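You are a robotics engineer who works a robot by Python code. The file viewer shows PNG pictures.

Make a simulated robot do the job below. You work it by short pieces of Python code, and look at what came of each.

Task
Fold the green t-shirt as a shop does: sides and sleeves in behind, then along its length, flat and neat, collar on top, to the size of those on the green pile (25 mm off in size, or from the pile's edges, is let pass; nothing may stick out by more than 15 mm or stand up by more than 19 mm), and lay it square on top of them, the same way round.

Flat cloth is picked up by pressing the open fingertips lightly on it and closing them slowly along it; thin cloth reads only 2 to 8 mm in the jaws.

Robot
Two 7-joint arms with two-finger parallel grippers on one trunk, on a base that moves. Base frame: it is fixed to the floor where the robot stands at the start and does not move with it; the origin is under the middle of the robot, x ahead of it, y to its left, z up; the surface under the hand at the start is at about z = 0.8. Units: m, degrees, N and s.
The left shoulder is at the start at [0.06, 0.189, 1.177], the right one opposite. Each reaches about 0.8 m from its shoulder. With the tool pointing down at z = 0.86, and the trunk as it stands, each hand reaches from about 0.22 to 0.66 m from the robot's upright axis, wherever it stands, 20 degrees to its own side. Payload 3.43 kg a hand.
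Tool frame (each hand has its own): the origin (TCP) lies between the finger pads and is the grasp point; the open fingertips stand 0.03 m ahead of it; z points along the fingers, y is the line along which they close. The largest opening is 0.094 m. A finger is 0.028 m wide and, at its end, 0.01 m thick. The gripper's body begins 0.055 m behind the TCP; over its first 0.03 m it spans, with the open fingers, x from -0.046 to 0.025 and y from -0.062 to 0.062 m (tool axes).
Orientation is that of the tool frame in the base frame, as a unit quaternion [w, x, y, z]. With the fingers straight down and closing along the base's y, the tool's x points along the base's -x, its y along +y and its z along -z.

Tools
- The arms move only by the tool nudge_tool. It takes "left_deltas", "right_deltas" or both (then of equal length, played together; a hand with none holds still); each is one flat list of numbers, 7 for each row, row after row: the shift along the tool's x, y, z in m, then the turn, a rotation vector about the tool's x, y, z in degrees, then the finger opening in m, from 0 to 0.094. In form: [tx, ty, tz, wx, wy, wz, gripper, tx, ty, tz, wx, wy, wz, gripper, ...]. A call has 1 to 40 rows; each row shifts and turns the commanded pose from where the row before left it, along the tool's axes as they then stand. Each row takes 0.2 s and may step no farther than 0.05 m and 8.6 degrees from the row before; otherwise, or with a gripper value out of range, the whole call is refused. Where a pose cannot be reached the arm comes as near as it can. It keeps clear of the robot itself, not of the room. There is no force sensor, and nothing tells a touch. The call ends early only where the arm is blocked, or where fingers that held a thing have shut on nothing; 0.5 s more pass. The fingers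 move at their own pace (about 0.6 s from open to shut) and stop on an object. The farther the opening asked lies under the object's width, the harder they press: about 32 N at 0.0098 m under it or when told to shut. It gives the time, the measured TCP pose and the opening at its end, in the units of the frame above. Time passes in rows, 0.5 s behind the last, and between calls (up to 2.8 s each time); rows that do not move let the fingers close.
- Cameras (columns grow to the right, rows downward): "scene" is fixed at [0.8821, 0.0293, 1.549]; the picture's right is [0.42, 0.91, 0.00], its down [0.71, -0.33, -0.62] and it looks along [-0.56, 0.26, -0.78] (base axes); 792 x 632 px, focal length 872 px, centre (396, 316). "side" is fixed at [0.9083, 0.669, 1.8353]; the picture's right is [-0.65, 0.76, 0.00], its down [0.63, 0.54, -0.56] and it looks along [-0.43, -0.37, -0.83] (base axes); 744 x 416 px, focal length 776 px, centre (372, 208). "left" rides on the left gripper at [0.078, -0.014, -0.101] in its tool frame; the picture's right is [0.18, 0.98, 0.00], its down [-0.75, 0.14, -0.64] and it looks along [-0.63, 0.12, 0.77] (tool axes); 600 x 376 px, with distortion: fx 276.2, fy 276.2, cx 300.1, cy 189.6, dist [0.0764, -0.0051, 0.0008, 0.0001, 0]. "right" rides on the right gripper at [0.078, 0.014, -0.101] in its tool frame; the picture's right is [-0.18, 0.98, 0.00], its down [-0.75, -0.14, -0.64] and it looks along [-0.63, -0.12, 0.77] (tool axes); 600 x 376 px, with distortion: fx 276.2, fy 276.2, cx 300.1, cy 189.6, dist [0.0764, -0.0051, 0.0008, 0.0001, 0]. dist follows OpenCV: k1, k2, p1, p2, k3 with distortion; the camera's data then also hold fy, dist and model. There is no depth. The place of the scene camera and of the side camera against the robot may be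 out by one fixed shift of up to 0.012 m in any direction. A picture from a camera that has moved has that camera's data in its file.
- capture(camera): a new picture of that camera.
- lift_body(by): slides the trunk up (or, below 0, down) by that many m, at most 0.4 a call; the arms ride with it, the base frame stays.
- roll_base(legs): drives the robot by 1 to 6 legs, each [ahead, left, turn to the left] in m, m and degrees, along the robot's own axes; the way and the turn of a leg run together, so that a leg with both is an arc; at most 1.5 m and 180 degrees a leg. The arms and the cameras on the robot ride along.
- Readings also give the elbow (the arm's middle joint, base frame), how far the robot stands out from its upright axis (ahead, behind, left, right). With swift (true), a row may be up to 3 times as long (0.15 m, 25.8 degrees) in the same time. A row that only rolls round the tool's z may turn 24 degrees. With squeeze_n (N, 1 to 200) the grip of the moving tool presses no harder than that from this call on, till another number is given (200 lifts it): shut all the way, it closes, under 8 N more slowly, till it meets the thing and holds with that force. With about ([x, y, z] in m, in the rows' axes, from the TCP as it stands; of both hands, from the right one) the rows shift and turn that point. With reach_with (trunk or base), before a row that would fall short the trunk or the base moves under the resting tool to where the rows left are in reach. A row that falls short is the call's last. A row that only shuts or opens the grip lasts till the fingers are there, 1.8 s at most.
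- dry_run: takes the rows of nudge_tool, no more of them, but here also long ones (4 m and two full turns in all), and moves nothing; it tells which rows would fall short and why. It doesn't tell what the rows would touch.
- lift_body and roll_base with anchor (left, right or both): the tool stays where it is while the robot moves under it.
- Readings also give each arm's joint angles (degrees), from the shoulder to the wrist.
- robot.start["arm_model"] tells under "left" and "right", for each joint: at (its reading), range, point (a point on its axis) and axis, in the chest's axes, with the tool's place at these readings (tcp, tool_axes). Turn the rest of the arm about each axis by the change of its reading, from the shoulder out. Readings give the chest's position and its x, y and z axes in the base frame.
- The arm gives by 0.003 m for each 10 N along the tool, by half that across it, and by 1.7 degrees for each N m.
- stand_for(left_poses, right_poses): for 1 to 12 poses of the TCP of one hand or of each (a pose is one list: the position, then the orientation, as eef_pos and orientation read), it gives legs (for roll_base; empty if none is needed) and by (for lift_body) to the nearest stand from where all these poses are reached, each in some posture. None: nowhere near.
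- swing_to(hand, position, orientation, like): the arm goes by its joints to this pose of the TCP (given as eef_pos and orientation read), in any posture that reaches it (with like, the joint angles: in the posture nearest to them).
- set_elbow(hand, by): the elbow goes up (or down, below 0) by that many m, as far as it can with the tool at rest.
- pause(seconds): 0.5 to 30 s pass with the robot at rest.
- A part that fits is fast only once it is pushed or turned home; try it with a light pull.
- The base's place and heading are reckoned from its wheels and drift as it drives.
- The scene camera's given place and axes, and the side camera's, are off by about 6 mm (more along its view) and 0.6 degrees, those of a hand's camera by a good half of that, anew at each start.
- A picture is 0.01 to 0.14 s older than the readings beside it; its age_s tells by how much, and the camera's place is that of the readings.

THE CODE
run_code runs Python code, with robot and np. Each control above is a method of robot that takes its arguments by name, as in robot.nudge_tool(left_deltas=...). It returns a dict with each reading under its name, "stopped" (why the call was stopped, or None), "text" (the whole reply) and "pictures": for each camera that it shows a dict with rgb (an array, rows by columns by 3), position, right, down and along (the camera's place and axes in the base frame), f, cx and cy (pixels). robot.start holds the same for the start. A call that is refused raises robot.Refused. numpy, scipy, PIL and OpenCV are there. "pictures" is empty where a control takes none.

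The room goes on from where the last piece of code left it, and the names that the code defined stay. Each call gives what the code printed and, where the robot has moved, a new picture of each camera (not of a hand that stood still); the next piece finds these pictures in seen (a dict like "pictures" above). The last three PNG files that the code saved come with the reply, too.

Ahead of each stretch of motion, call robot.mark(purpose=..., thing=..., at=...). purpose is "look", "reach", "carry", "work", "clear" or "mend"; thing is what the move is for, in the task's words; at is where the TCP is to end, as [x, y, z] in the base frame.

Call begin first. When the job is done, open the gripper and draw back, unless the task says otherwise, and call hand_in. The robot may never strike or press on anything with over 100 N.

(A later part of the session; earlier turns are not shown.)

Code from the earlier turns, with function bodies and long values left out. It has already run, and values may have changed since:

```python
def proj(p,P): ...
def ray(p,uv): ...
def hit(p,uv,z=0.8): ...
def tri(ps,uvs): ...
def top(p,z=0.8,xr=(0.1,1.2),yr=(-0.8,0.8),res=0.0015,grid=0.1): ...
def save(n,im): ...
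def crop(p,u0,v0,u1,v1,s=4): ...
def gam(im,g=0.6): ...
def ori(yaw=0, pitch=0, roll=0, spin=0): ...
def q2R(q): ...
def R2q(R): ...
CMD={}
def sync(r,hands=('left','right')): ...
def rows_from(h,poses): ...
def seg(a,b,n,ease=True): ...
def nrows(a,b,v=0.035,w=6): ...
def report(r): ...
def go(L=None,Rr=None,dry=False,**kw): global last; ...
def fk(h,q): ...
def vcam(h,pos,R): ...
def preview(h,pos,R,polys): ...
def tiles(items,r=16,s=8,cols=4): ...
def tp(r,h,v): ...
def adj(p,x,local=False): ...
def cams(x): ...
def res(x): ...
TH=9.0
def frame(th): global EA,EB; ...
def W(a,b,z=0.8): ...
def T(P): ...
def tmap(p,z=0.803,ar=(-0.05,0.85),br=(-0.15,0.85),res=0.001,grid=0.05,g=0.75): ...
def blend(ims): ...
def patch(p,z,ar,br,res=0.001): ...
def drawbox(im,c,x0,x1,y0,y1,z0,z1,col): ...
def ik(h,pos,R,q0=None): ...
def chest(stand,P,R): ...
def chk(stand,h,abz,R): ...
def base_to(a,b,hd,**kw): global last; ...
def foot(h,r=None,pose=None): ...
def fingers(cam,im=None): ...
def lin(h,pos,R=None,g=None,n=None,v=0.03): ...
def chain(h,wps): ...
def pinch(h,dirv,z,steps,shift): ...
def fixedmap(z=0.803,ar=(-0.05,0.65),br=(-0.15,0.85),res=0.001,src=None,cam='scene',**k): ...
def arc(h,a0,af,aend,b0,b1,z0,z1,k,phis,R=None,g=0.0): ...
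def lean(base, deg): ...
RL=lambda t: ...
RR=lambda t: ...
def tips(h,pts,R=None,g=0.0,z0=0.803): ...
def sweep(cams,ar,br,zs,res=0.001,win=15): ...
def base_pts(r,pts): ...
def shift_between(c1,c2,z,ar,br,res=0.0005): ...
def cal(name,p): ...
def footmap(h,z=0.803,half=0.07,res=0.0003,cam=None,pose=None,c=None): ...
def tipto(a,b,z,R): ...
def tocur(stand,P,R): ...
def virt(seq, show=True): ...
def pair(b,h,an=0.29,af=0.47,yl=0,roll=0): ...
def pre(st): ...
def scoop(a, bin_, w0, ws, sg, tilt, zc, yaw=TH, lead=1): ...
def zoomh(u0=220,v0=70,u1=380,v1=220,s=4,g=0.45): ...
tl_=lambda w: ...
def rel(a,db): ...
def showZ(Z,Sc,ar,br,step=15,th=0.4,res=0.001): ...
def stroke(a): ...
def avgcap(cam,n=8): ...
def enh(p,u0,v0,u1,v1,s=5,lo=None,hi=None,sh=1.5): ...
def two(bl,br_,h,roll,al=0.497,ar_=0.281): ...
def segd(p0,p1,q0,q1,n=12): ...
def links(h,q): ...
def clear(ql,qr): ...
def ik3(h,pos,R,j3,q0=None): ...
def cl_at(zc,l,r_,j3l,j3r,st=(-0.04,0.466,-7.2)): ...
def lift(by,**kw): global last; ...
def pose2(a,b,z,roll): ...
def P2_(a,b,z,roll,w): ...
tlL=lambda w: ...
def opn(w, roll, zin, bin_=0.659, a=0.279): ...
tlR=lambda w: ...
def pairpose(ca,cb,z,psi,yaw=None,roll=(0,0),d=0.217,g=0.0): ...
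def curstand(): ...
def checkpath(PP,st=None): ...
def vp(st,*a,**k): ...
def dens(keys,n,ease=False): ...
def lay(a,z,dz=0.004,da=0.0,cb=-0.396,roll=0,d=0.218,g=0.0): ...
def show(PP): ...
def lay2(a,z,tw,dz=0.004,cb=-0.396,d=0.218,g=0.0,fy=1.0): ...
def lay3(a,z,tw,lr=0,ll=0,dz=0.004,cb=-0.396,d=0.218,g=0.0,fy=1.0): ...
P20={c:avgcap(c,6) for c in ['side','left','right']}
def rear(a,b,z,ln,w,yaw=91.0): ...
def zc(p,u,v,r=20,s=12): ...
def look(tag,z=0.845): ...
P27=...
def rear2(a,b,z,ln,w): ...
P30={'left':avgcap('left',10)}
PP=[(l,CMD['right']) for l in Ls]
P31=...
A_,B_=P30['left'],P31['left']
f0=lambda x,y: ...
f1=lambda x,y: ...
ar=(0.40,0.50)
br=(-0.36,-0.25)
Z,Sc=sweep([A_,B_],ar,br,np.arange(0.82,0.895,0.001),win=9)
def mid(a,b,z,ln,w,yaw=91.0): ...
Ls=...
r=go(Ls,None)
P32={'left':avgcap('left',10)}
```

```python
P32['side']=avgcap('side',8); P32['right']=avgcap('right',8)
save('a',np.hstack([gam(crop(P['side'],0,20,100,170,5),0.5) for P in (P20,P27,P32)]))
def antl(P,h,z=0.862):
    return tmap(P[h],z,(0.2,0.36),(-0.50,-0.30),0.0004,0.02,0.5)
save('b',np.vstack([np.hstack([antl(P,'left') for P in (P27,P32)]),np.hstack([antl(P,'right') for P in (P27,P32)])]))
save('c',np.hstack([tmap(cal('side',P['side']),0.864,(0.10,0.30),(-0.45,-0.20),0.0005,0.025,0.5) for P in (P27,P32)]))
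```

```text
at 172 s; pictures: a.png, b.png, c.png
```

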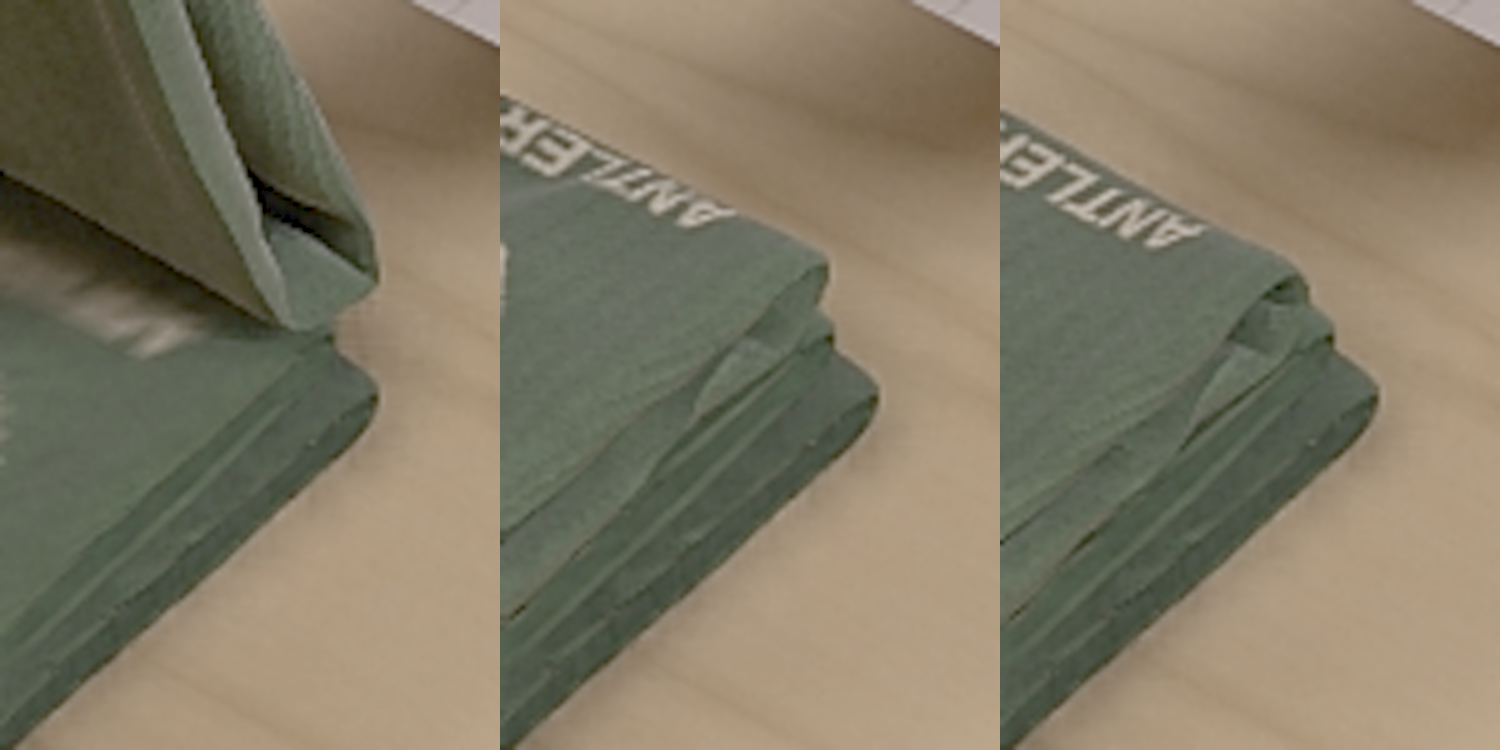

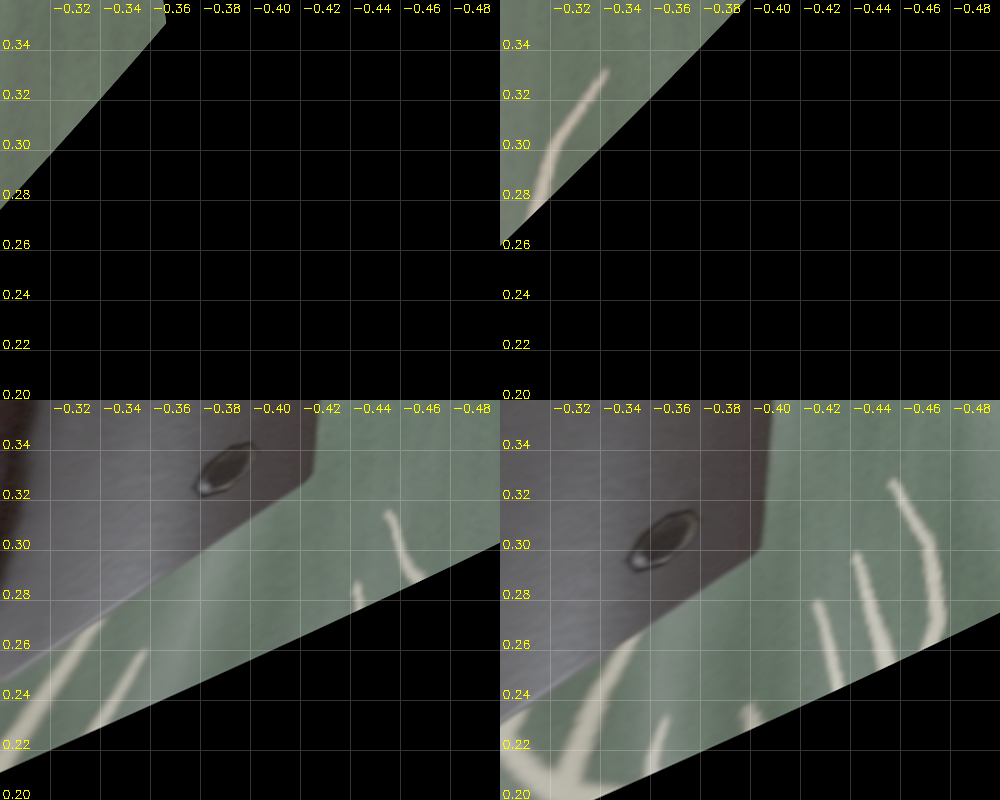

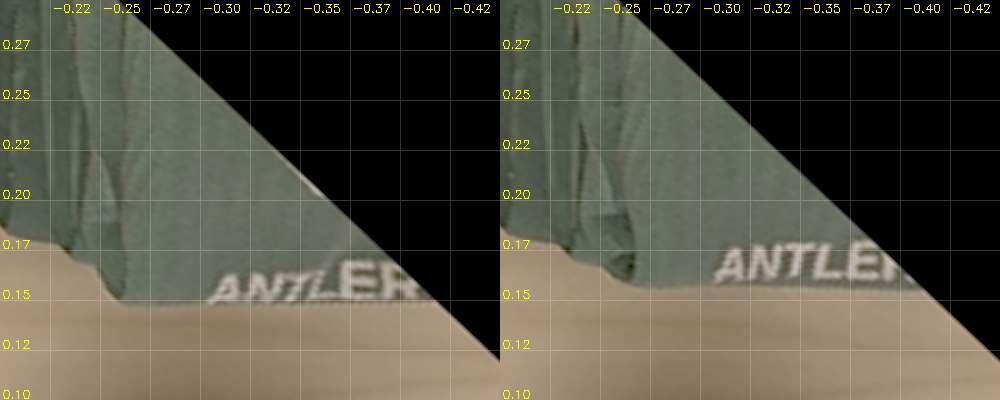

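```python
Ls=[mid(0.454,-0.318,0.861,0,0.0),mid(0.459,-0.318,0.865,0,0.0),mid(0.465,-0.318,0.865,0,0.0),mid(0.469,-0.318,0.861,0,0.0),mid(0.471,-0.318,0.856,0,0.0)]
Rs=[rear2(0.428,-0.500,0.867,-5,0.0),rear2(0.434,-0.5005,0.867,-5,0.0),rear2(0.441,-0.501,0.865,-5,0.0),rear2(0.447,-0.501,0.861,-5,0.0),rear2(0.450,-0.501,0.856,-5,0.0)]
r=go(Ls,Rs,dry=True)
if 'every row' in r['text']:
    robot.mark(purpose='work',thing='green t-shirt',at=[float(x) for x in Rs[-1][0]])
    r=go(Ls,Rs)
    P33=look('',0.85)
    save('b',np.hstack([gam(crop(P33['left'],190,0,470,260,3),0.45),gam(crop(P33['right'],190,0,470,260,3),0.45)]))
    save('a',np.hstack([gam(crop(P33['side'],0,20,100,170,4),0.5),np.vstack([tmap(cal('side',P33['side']),0.864,(0.10,0.30),(-0.45,-0.20),0.0005,0.025,0.5),np.zeros((200,500,3),np.uint8)])]))
```

```text
every row is in reach
t 172.9 stopped None base [0.3093, -0.3881, 8.9] chest [0.3091, -0.3905, 1.2384]
  left [ 0.8651 -0.3462  0.8858] err mm [ 0.3  1.3 -0.2] ang 0.3 w 0.0032 j [-24.9, 81.0, 5.4, 43.5, 0.2, 50.0, 115.8]
  right [ 0.8764 -0.5282  0.8863] err mm [-1.4  2.5  0.6] ang 0.3 w 0.0038 j [3.9, 70.2, 8.0, 66.1, -1.0, 40.6, -94.4]
at 173 s; pictures: scene, right, left, side, c.png, b.png, a.png
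```

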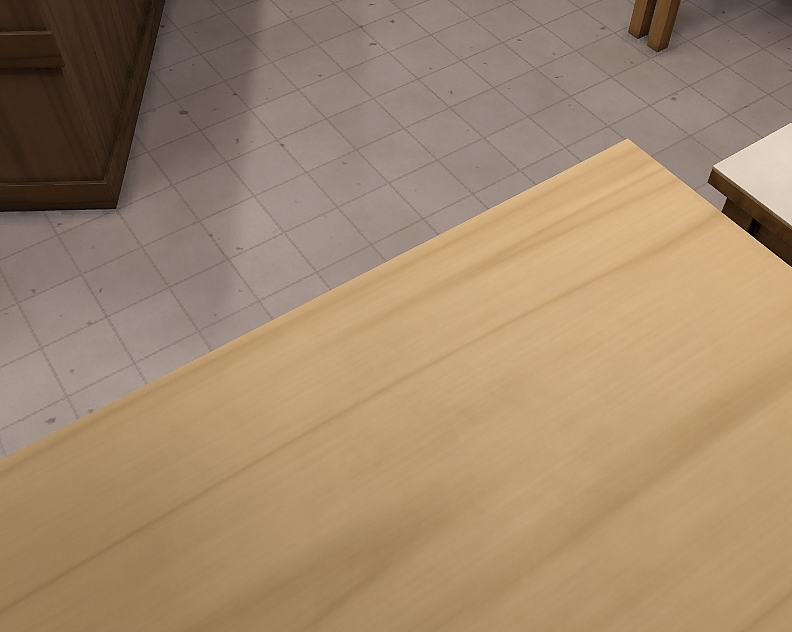

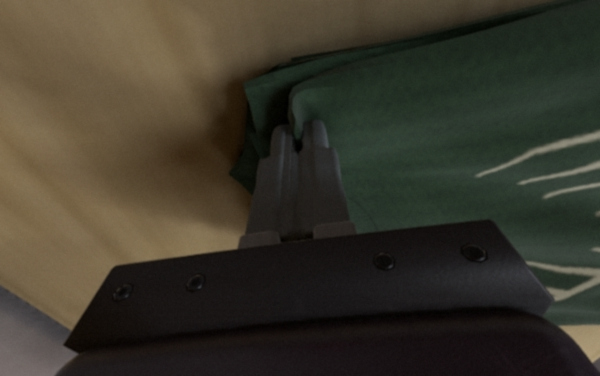

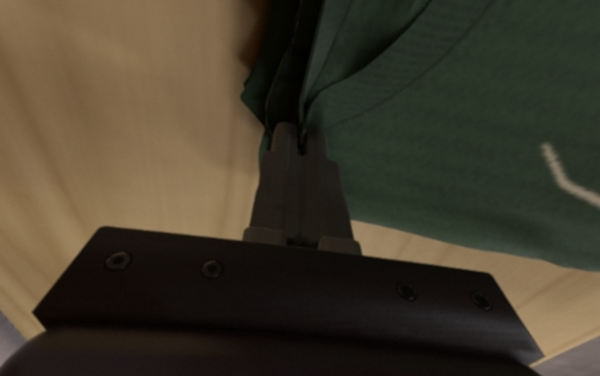

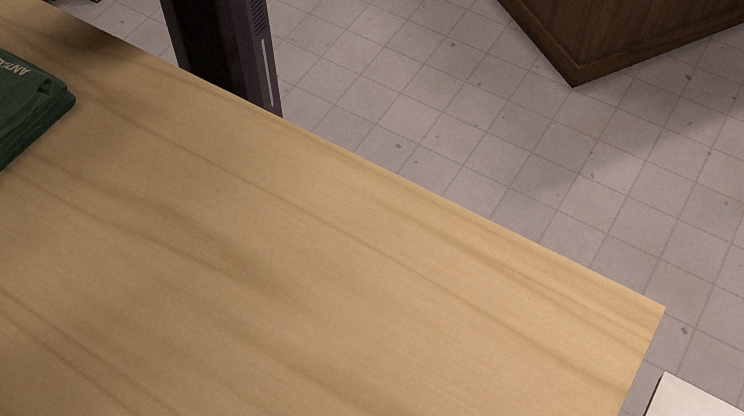

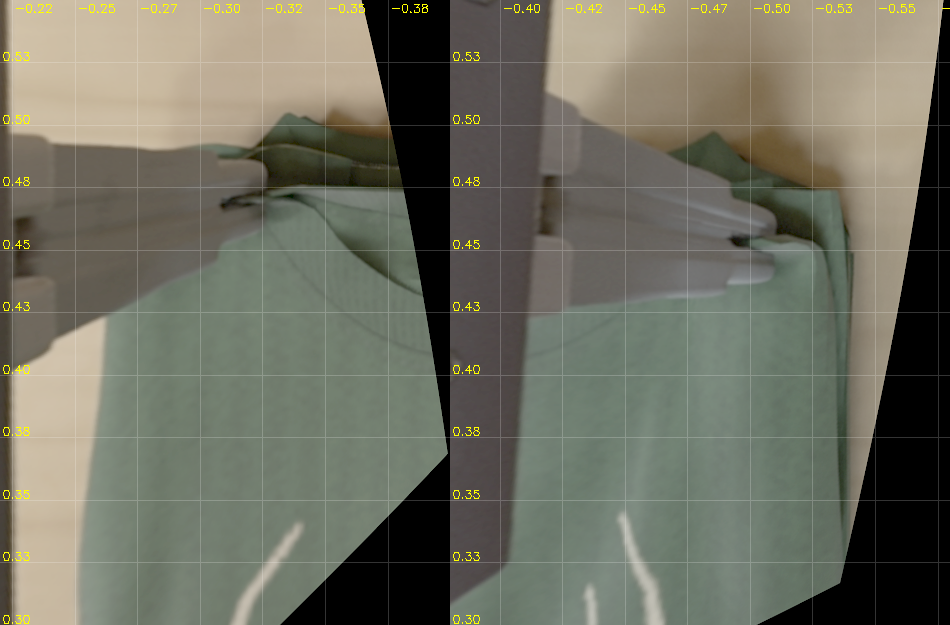

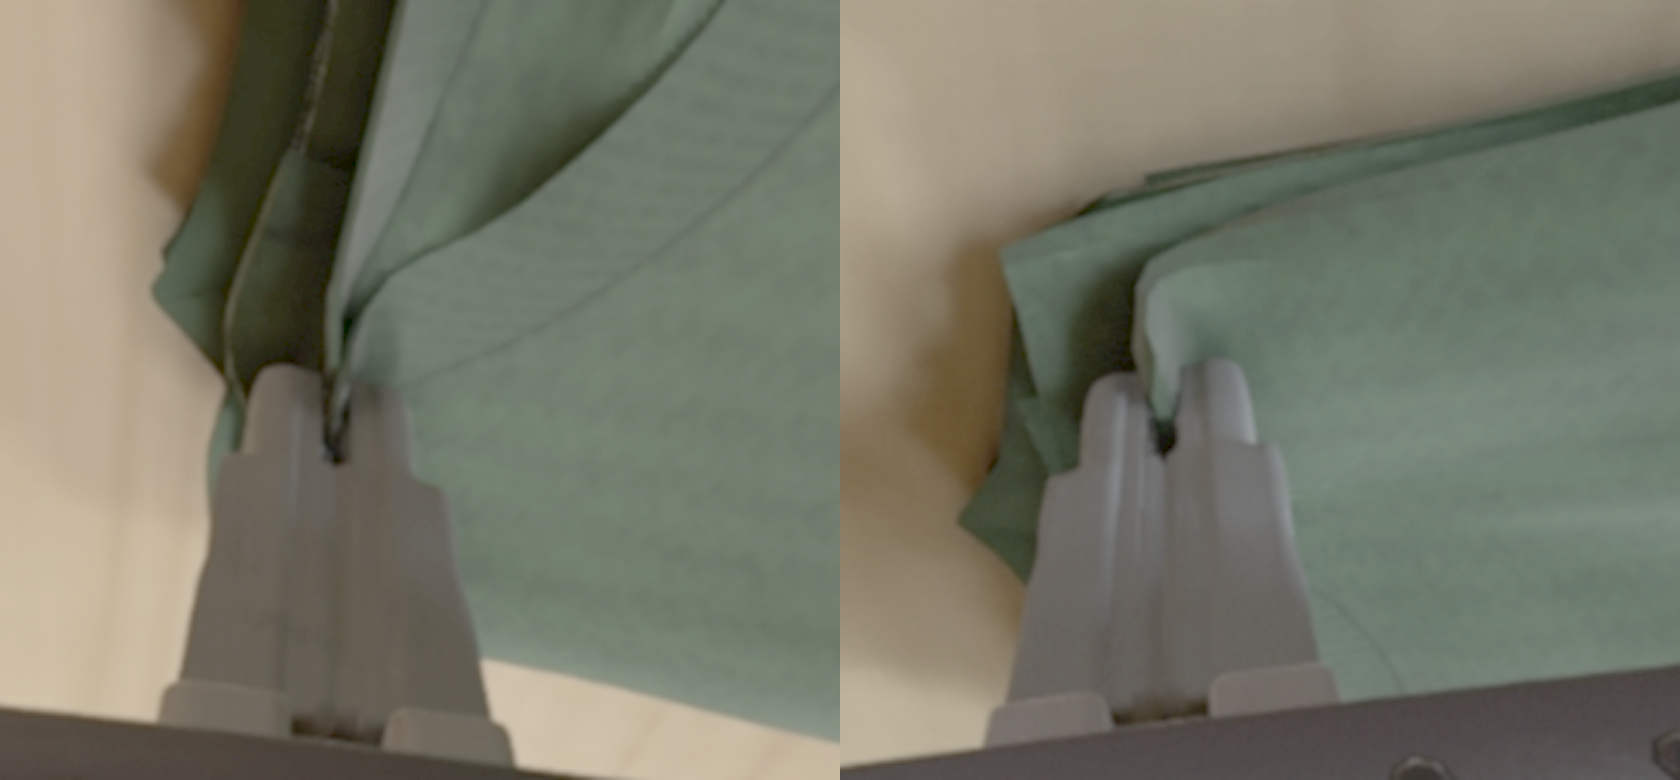

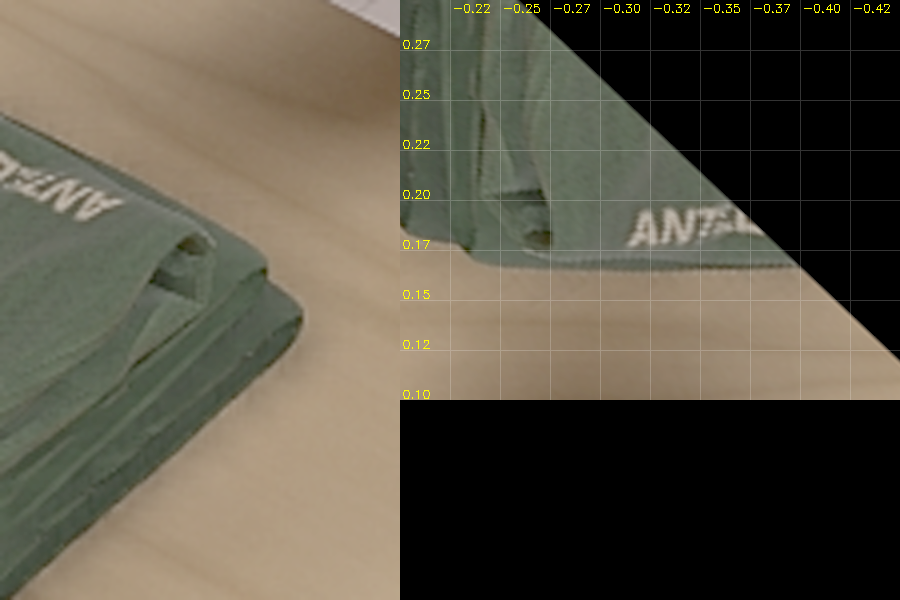

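```python
Sx=avgcap('side',24); S=cal('side',Sx)
save('a',gam(crop(Sx,0,40,90,140,11),0.45))
save('b',enh(Sx,0,40,90,140,11,sh=0.8))
for nm,uv in [('my outer',(53.6,82.3)),('my bottom',(51.9,95.6)),('my top',(48,77)),('pile corner',(66.9,87.9)),('pile edge',(55,78)),('pile edge2',(20,59))]:
    print(nm,[np.round(T(hit(S,uv,z)),3).tolist() for z in (0.835,0.845,0.855,0.865,0.875)])
```

```text
my outer [[0.163, -0.287, 0.835], [0.168, -0.277, 0.845], [0.173, -0.268, 0.855], [0.178, -0.258, 0.865], [0.183, -0.248, 0.875]]
my bottom [[0.187, -0.267, 0.835], [0.192, -0.257, 0.845], [0.197, -0.248, 0.855], [0.202, -0.238, 0.865], [0.207, -0.229, 0.875]]
my top [[0.158, -0.304, 0.835], [0.164, -0.295, 0.845], [0.169, -0.285, 0.855], [0.174, -0.275, 0.865], [0.179, -0.265, 0.875]]
pile corner [[0.16, -0.258, 0.835], [0.165, -0.248, 0.845], [0.171, -0.239, 0.855], [0.176, -0.229, 0.865], [0.181, -0.22, 0.875]]
pile edge [[0.154, -0.292, 0.835], [0.159, -0.283, 0.845], [0.164, -0.273, 0.855], [0.169, -0.263, 0.865], [0.175, -0.253, 0.875]]
pile edge2 [[0.152, -0.379, 0.835], [0.158, -0.369, 0.845], [0.163, -0.358, 0.855], [0.168, -0.347, 0.865], [0.173, -0.337, 0.875]]
at 173 s; pictures: a.png, b.png
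```

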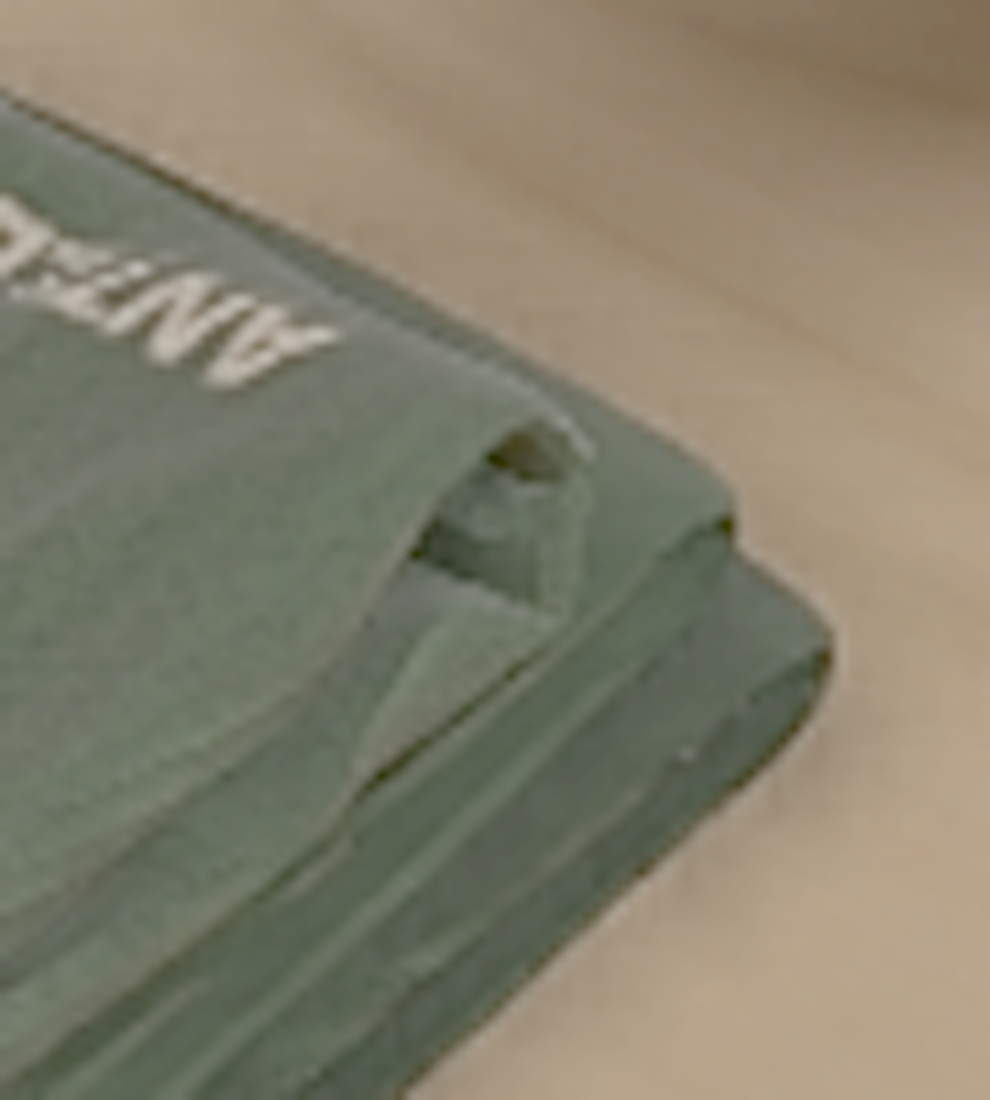

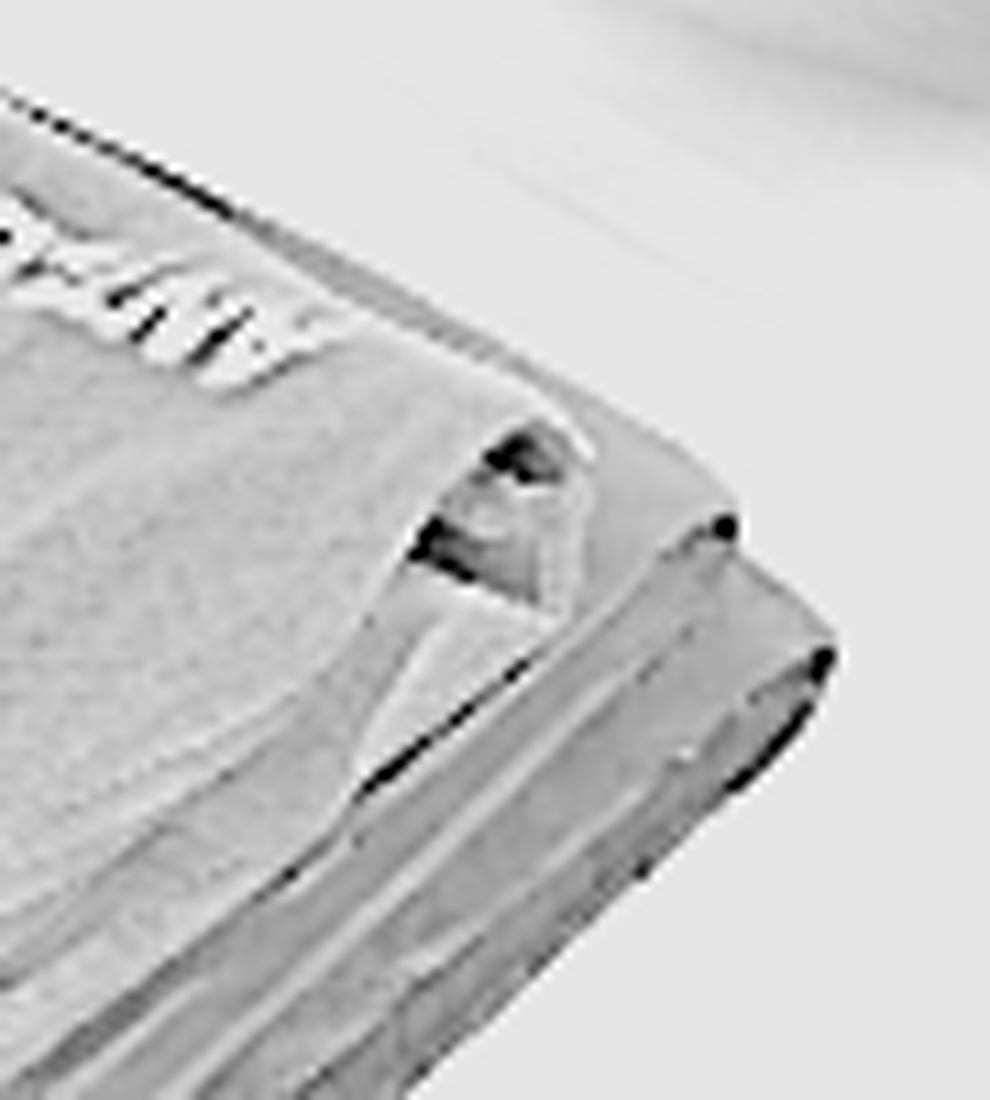

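```python
Ls=[rear2(0.469,-0.318,0.857,1,0.014),rear2(0.469,-0.318,0.857,3,0.032),rear2(0.469,-0.318,0.857,4,0.048),rear2(0.469,-0.318,0.857,4,0.048)]
Rs=[rear2(0.450,-0.501,0.857,-4,0.014),rear2(0.450,-0.501,0.857,-2,0.032),rear2(0.450,-0.501,0.857,0,0.048),rear2(0.450,-0.501,0.857,0,0.048)]
r=go(Ls,Rs,dry=True)
if 'every row' in r['text']:
    robot.mark(purpose='clear',thing='green t-shirt',at=[float(x) for x in Rs[-1][0]])
    r=go(Ls,Rs)
    P34=look('',0.85)
    save('b',np.hstack([gam(crop(P34['left'],190,0,470,260,3),0.45),gam(crop(P34['right'],190,0,470,260,3),0.45)]))
    save('a',np.hstack([gam(crop(P34['side'],0,20,100,170,4),0.5),np.vstack([tmap(cal('side',P34['side']),0.864,(0.10,0.30),(-0.45,-0.20),0.0005,0.025,0.5),np.zeros((200,500,3),np.uint8)])]))
```

```text
every row is in reach
t 173.9 stopped None base [0.3093, -0.3881, 8.9] chest [0.3097, -0.3903, 1.2383]
  left [ 0.8848 -0.3428  0.8886] err mm [ 0.4  1.2 -0. ] ang 0.3 w 0.0484 j [-24.6, 82.6, 4.2, 40.9, -1.9, 48.7, 116.9]
  right [ 0.8961 -0.5253  0.8868] err mm [-0.3  2.1 -0.2] ang 0.3 w 0.0481 j [4.0, 70.2, 8.1, 65.3, -0.2, 36.5, -95.1]
at 174 s; pictures: scene, right, left, side, c.png, b.png, a.png
```

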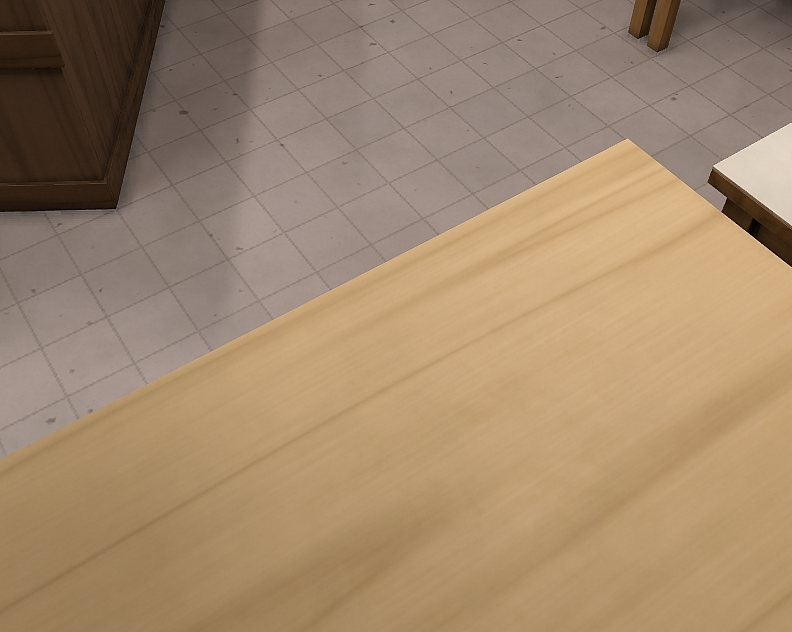

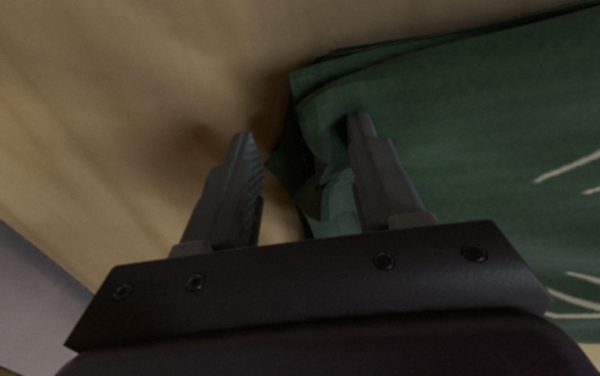

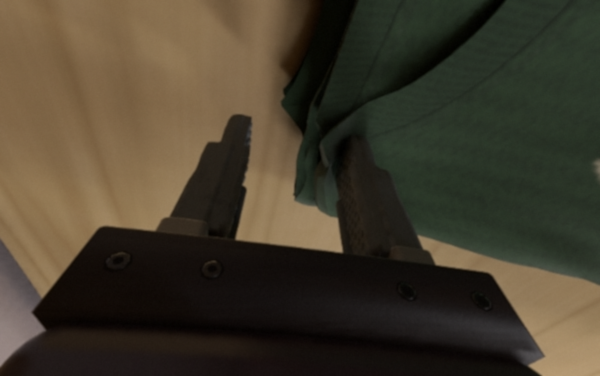

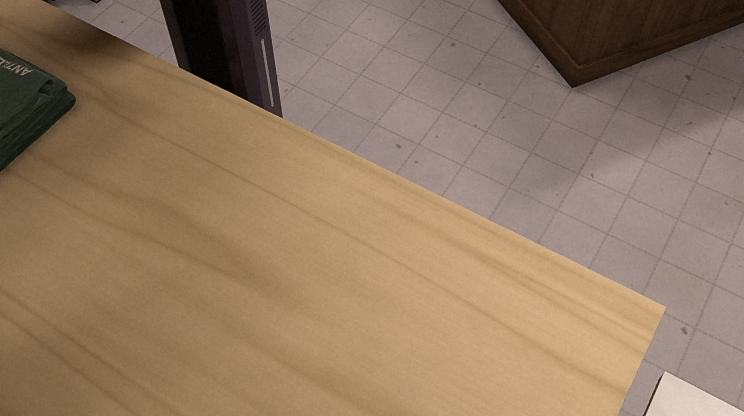

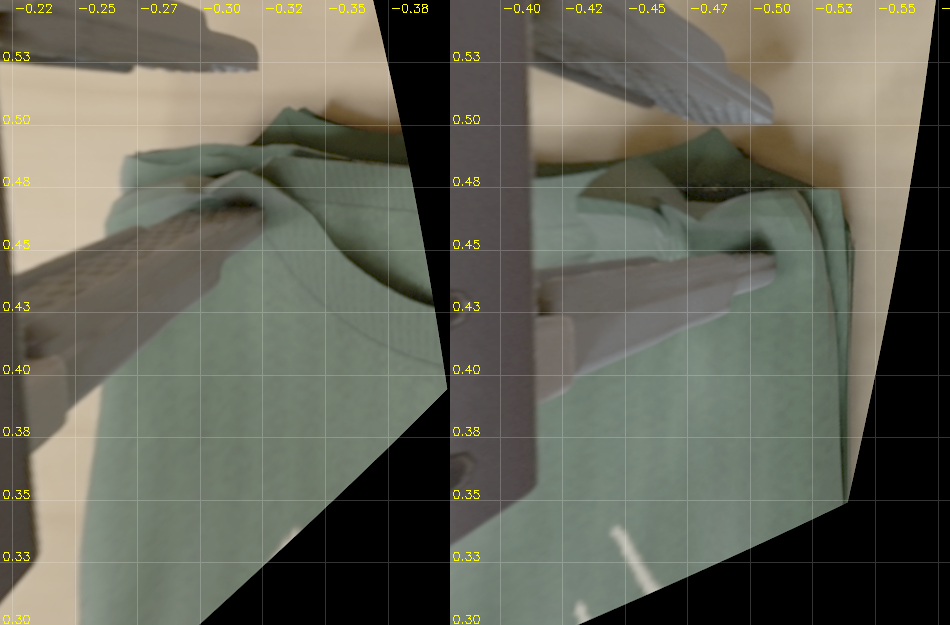

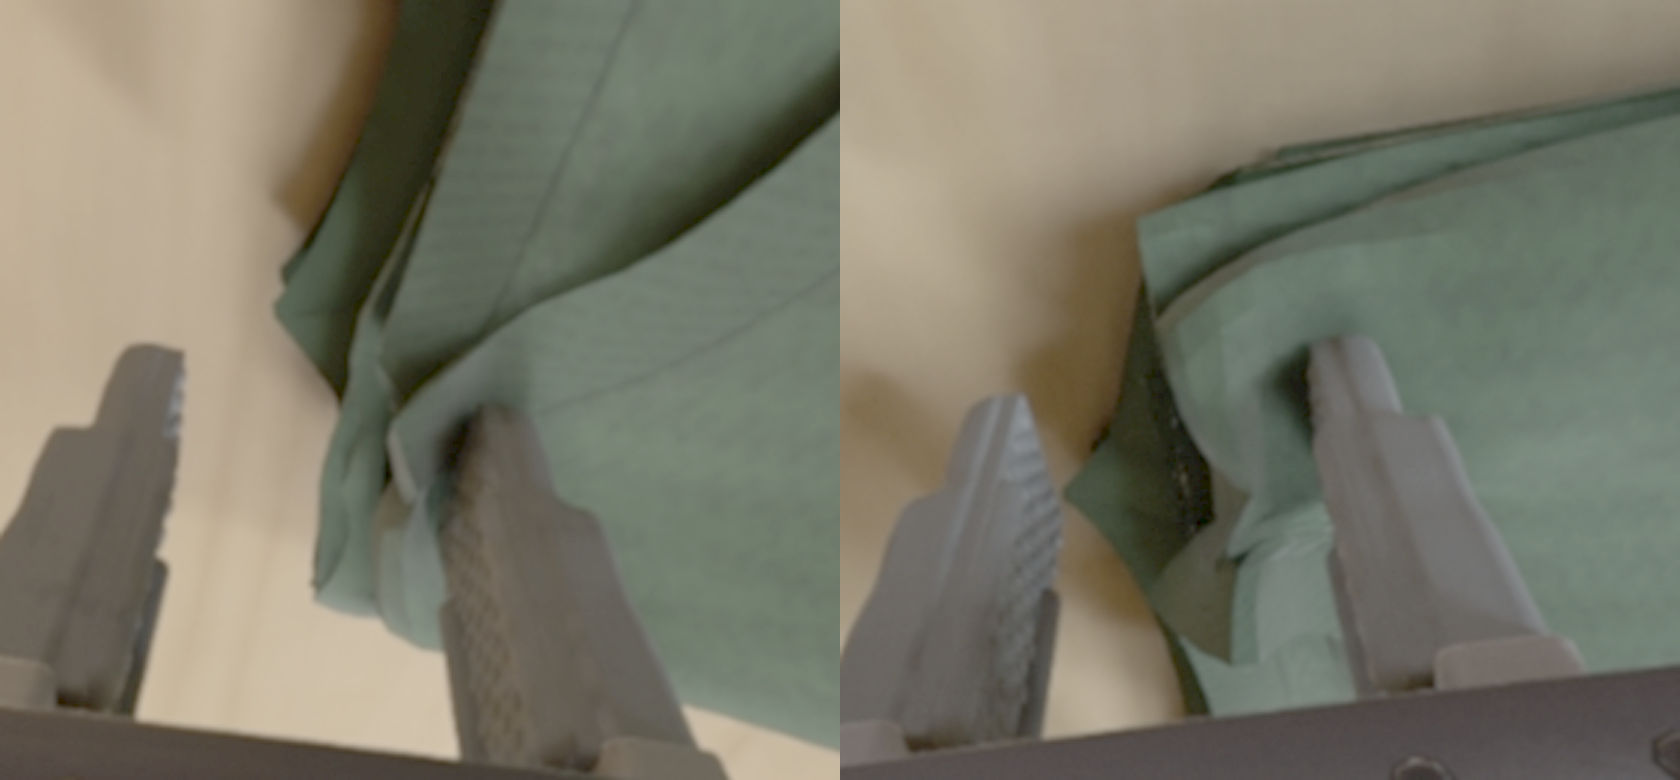

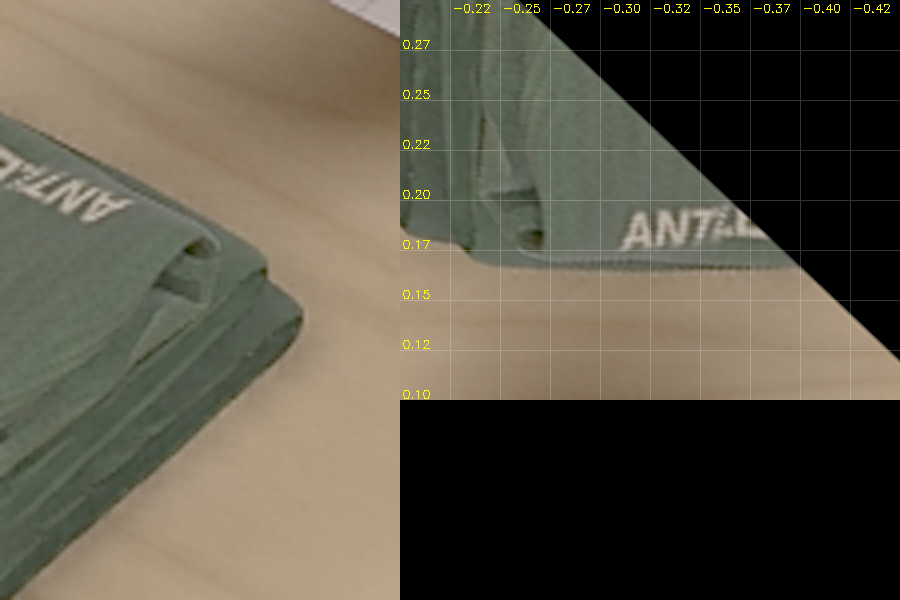

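```python
Ls=[rear2(0.472,-0.318,0.860,5,0.045),rear2(0.479,-0.318,0.858,6,0.042),rear2(0.486,-0.318,0.852,7,0.04),rear2(0.493,-0.318,0.848,8,0.04),rear2(0.500,-0.318,0.845,9,0.04),rear2(0.504,-0.318,0.843,9,0.04)]
Rs=[rear2(0.453,-0.502,0.857,0,0.045),rear2(0.458,-0.504,0.854,0,0.042),rear2(0.463,-0.506,0.850,0,0.04),rear2(0.468,-0.507,0.847,0,0.04),rear2(0.472,-0.507,0.846,0,0.04),rear2(0.474,-0.507,0.846,0,0.04)]
r=go(Ls,Rs,dry=True)
if 'every row' in r['text']:
    robot.mark(purpose='work',thing='green t-shirt',at=[float(x) for x in Ls[-1][0]])
    r=go(Ls,Rs)
    P35=look('',0.85)
    save('b',np.hstack([gam(crop(P35['left'],250,0,530,260,3),0.45),gam(crop(P35['right'],250,0,530,260,3),0.45)]))
```

```text
every row is in reach
t 175.7 stopped None base [0.3092, -0.3881, 8.9] chest [0.308, -0.3906, 1.2386]
  left [ 0.9116 -0.3393  0.8792] err mm [-0.7  0.4  3.4] ang 0.4 w 0.0397 j [-24.2, 90.6, 0.1, 32.1, -4.5, 49.1, 117.9]
  right [ 0.9152 -0.5279  0.8772] err mm [-1.9  2.4  1.2] ang 0.3 w 0.0394 j [4.5, 76.8, 5.0, 57.1, -0.3, 41.2, -95.5]
at 176 s; pictures: scene, right, left, side, a.png, c.png, b.png
```

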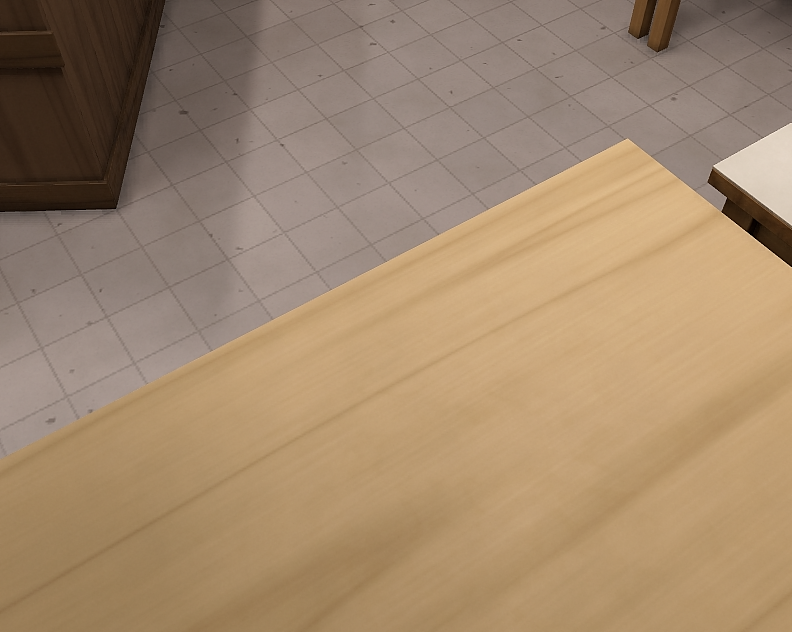

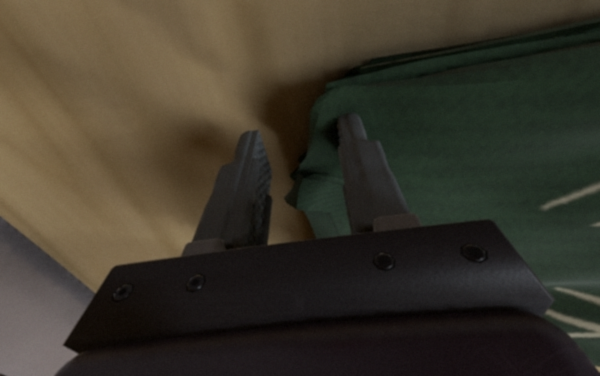

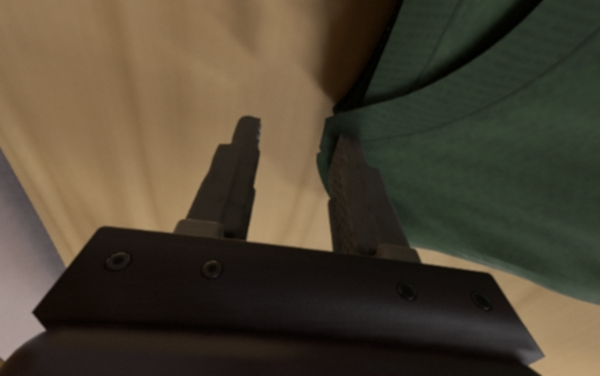

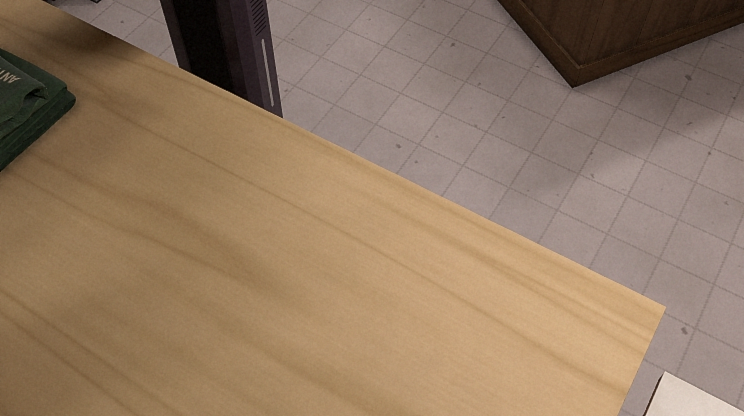

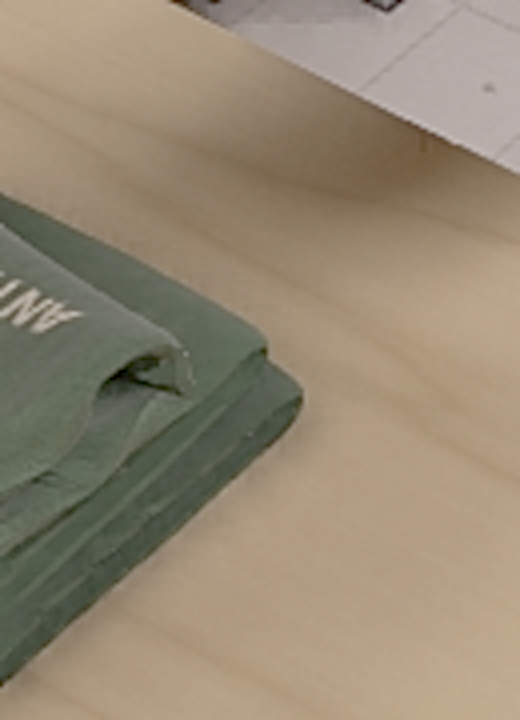

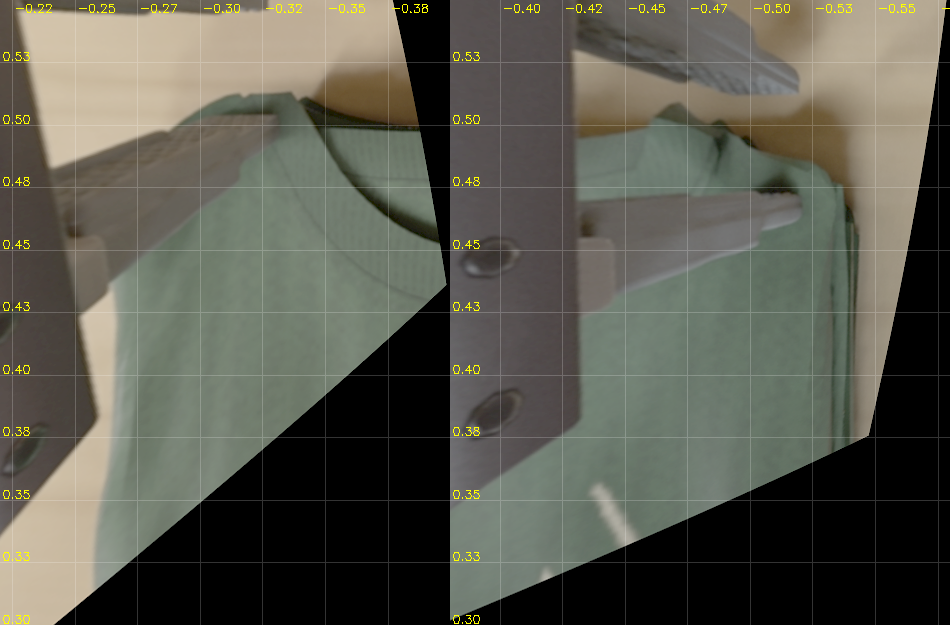

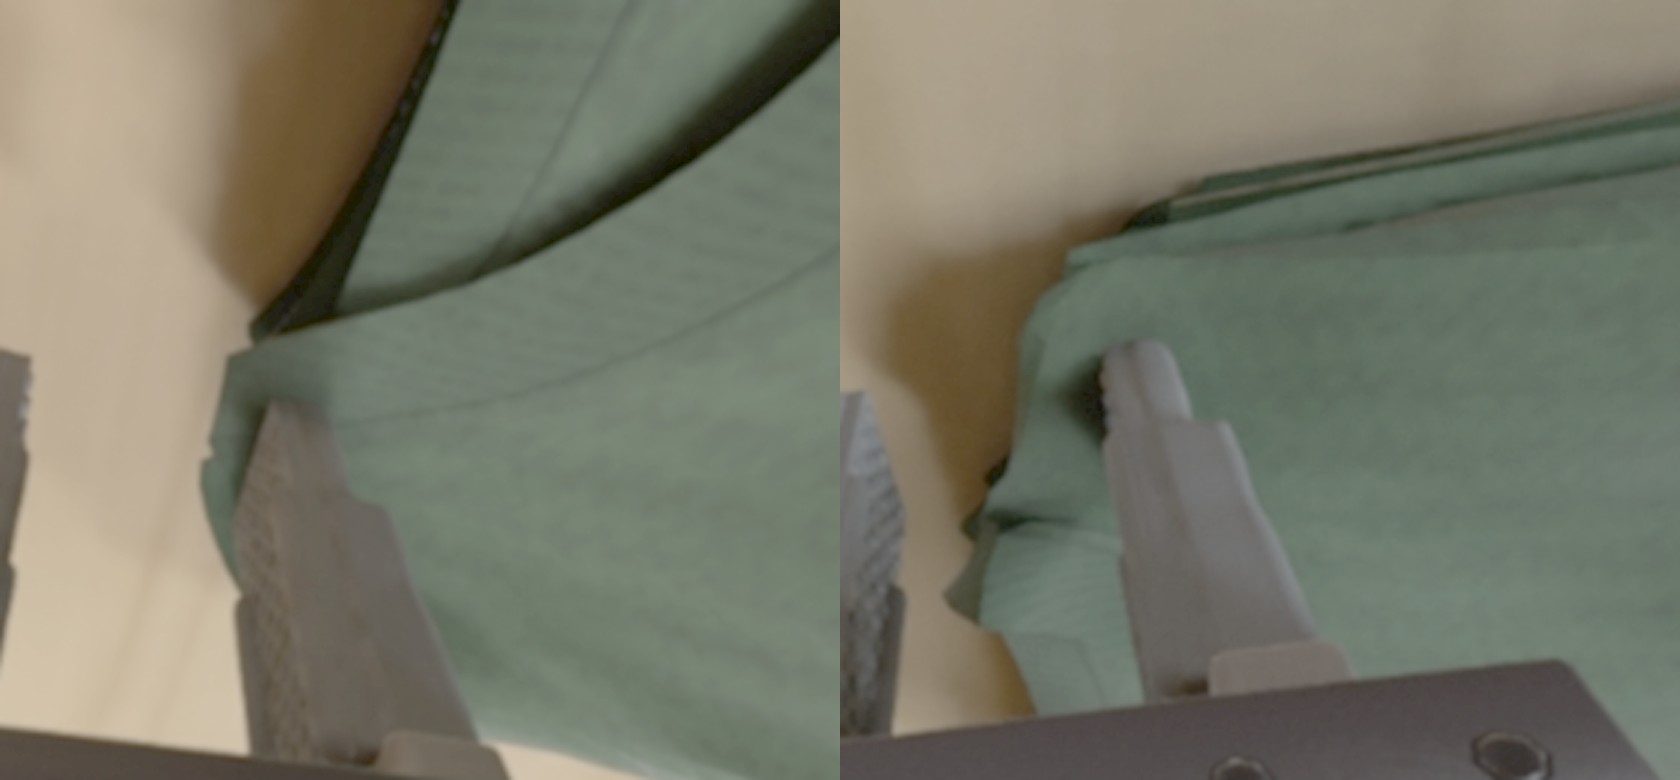

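```python
Ls=[rear2(0.503,-0.318,0.855,9,0.04),rear2(0.499,-0.317,0.872,8,0.04),rear2(0.488,-0.314,0.888,6,0.045),rear2(0.474,-0.312,0.897,4,0.05)]
Rs=[rear2(0.474,-0.507,0.856,0,0.04),rear2(0.472,-0.506,0.872,0,0.04),rear2(0.467,-0.503,0.888,0,0.045),rear2(0.460,-0.500,0.897,0,0.05)]
robot.mark(purpose='clear',thing='green t-shirt',at=[float(x) for x in Ls[-1][0]])
r=go(Ls,Rs)
P36=look('',0.85)
save('b',np.hstack([gam(crop(P36['left'],200,0,480,260,3),0.45),gam(crop(P36['right'],200,0,480,260,3),0.45)]))
```

```text
t 177.0 stopped None base [0.3093, -0.3881, 8.9] chest [0.3096, -0.3903, 1.2384]
  left [ 0.8897 -0.3358  0.9285] err mm [ 0.3  1.3 -0.2] ang 0.4 w 0.0499 j [-23.9, 75.8, 5.4, 45.3, -2.0, 49.5, 116.1]
  right [ 0.9065 -0.5225  0.9263] err mm [-0.6  2.2 -0.7] ang 0.2 w 0.0502 j [3.8, 66.2, 6.9, 66.0, -0.3, 40.6, -94.8]
at 177 s; pictures: scene, right, left, side, a.png, c.png, b.png
```

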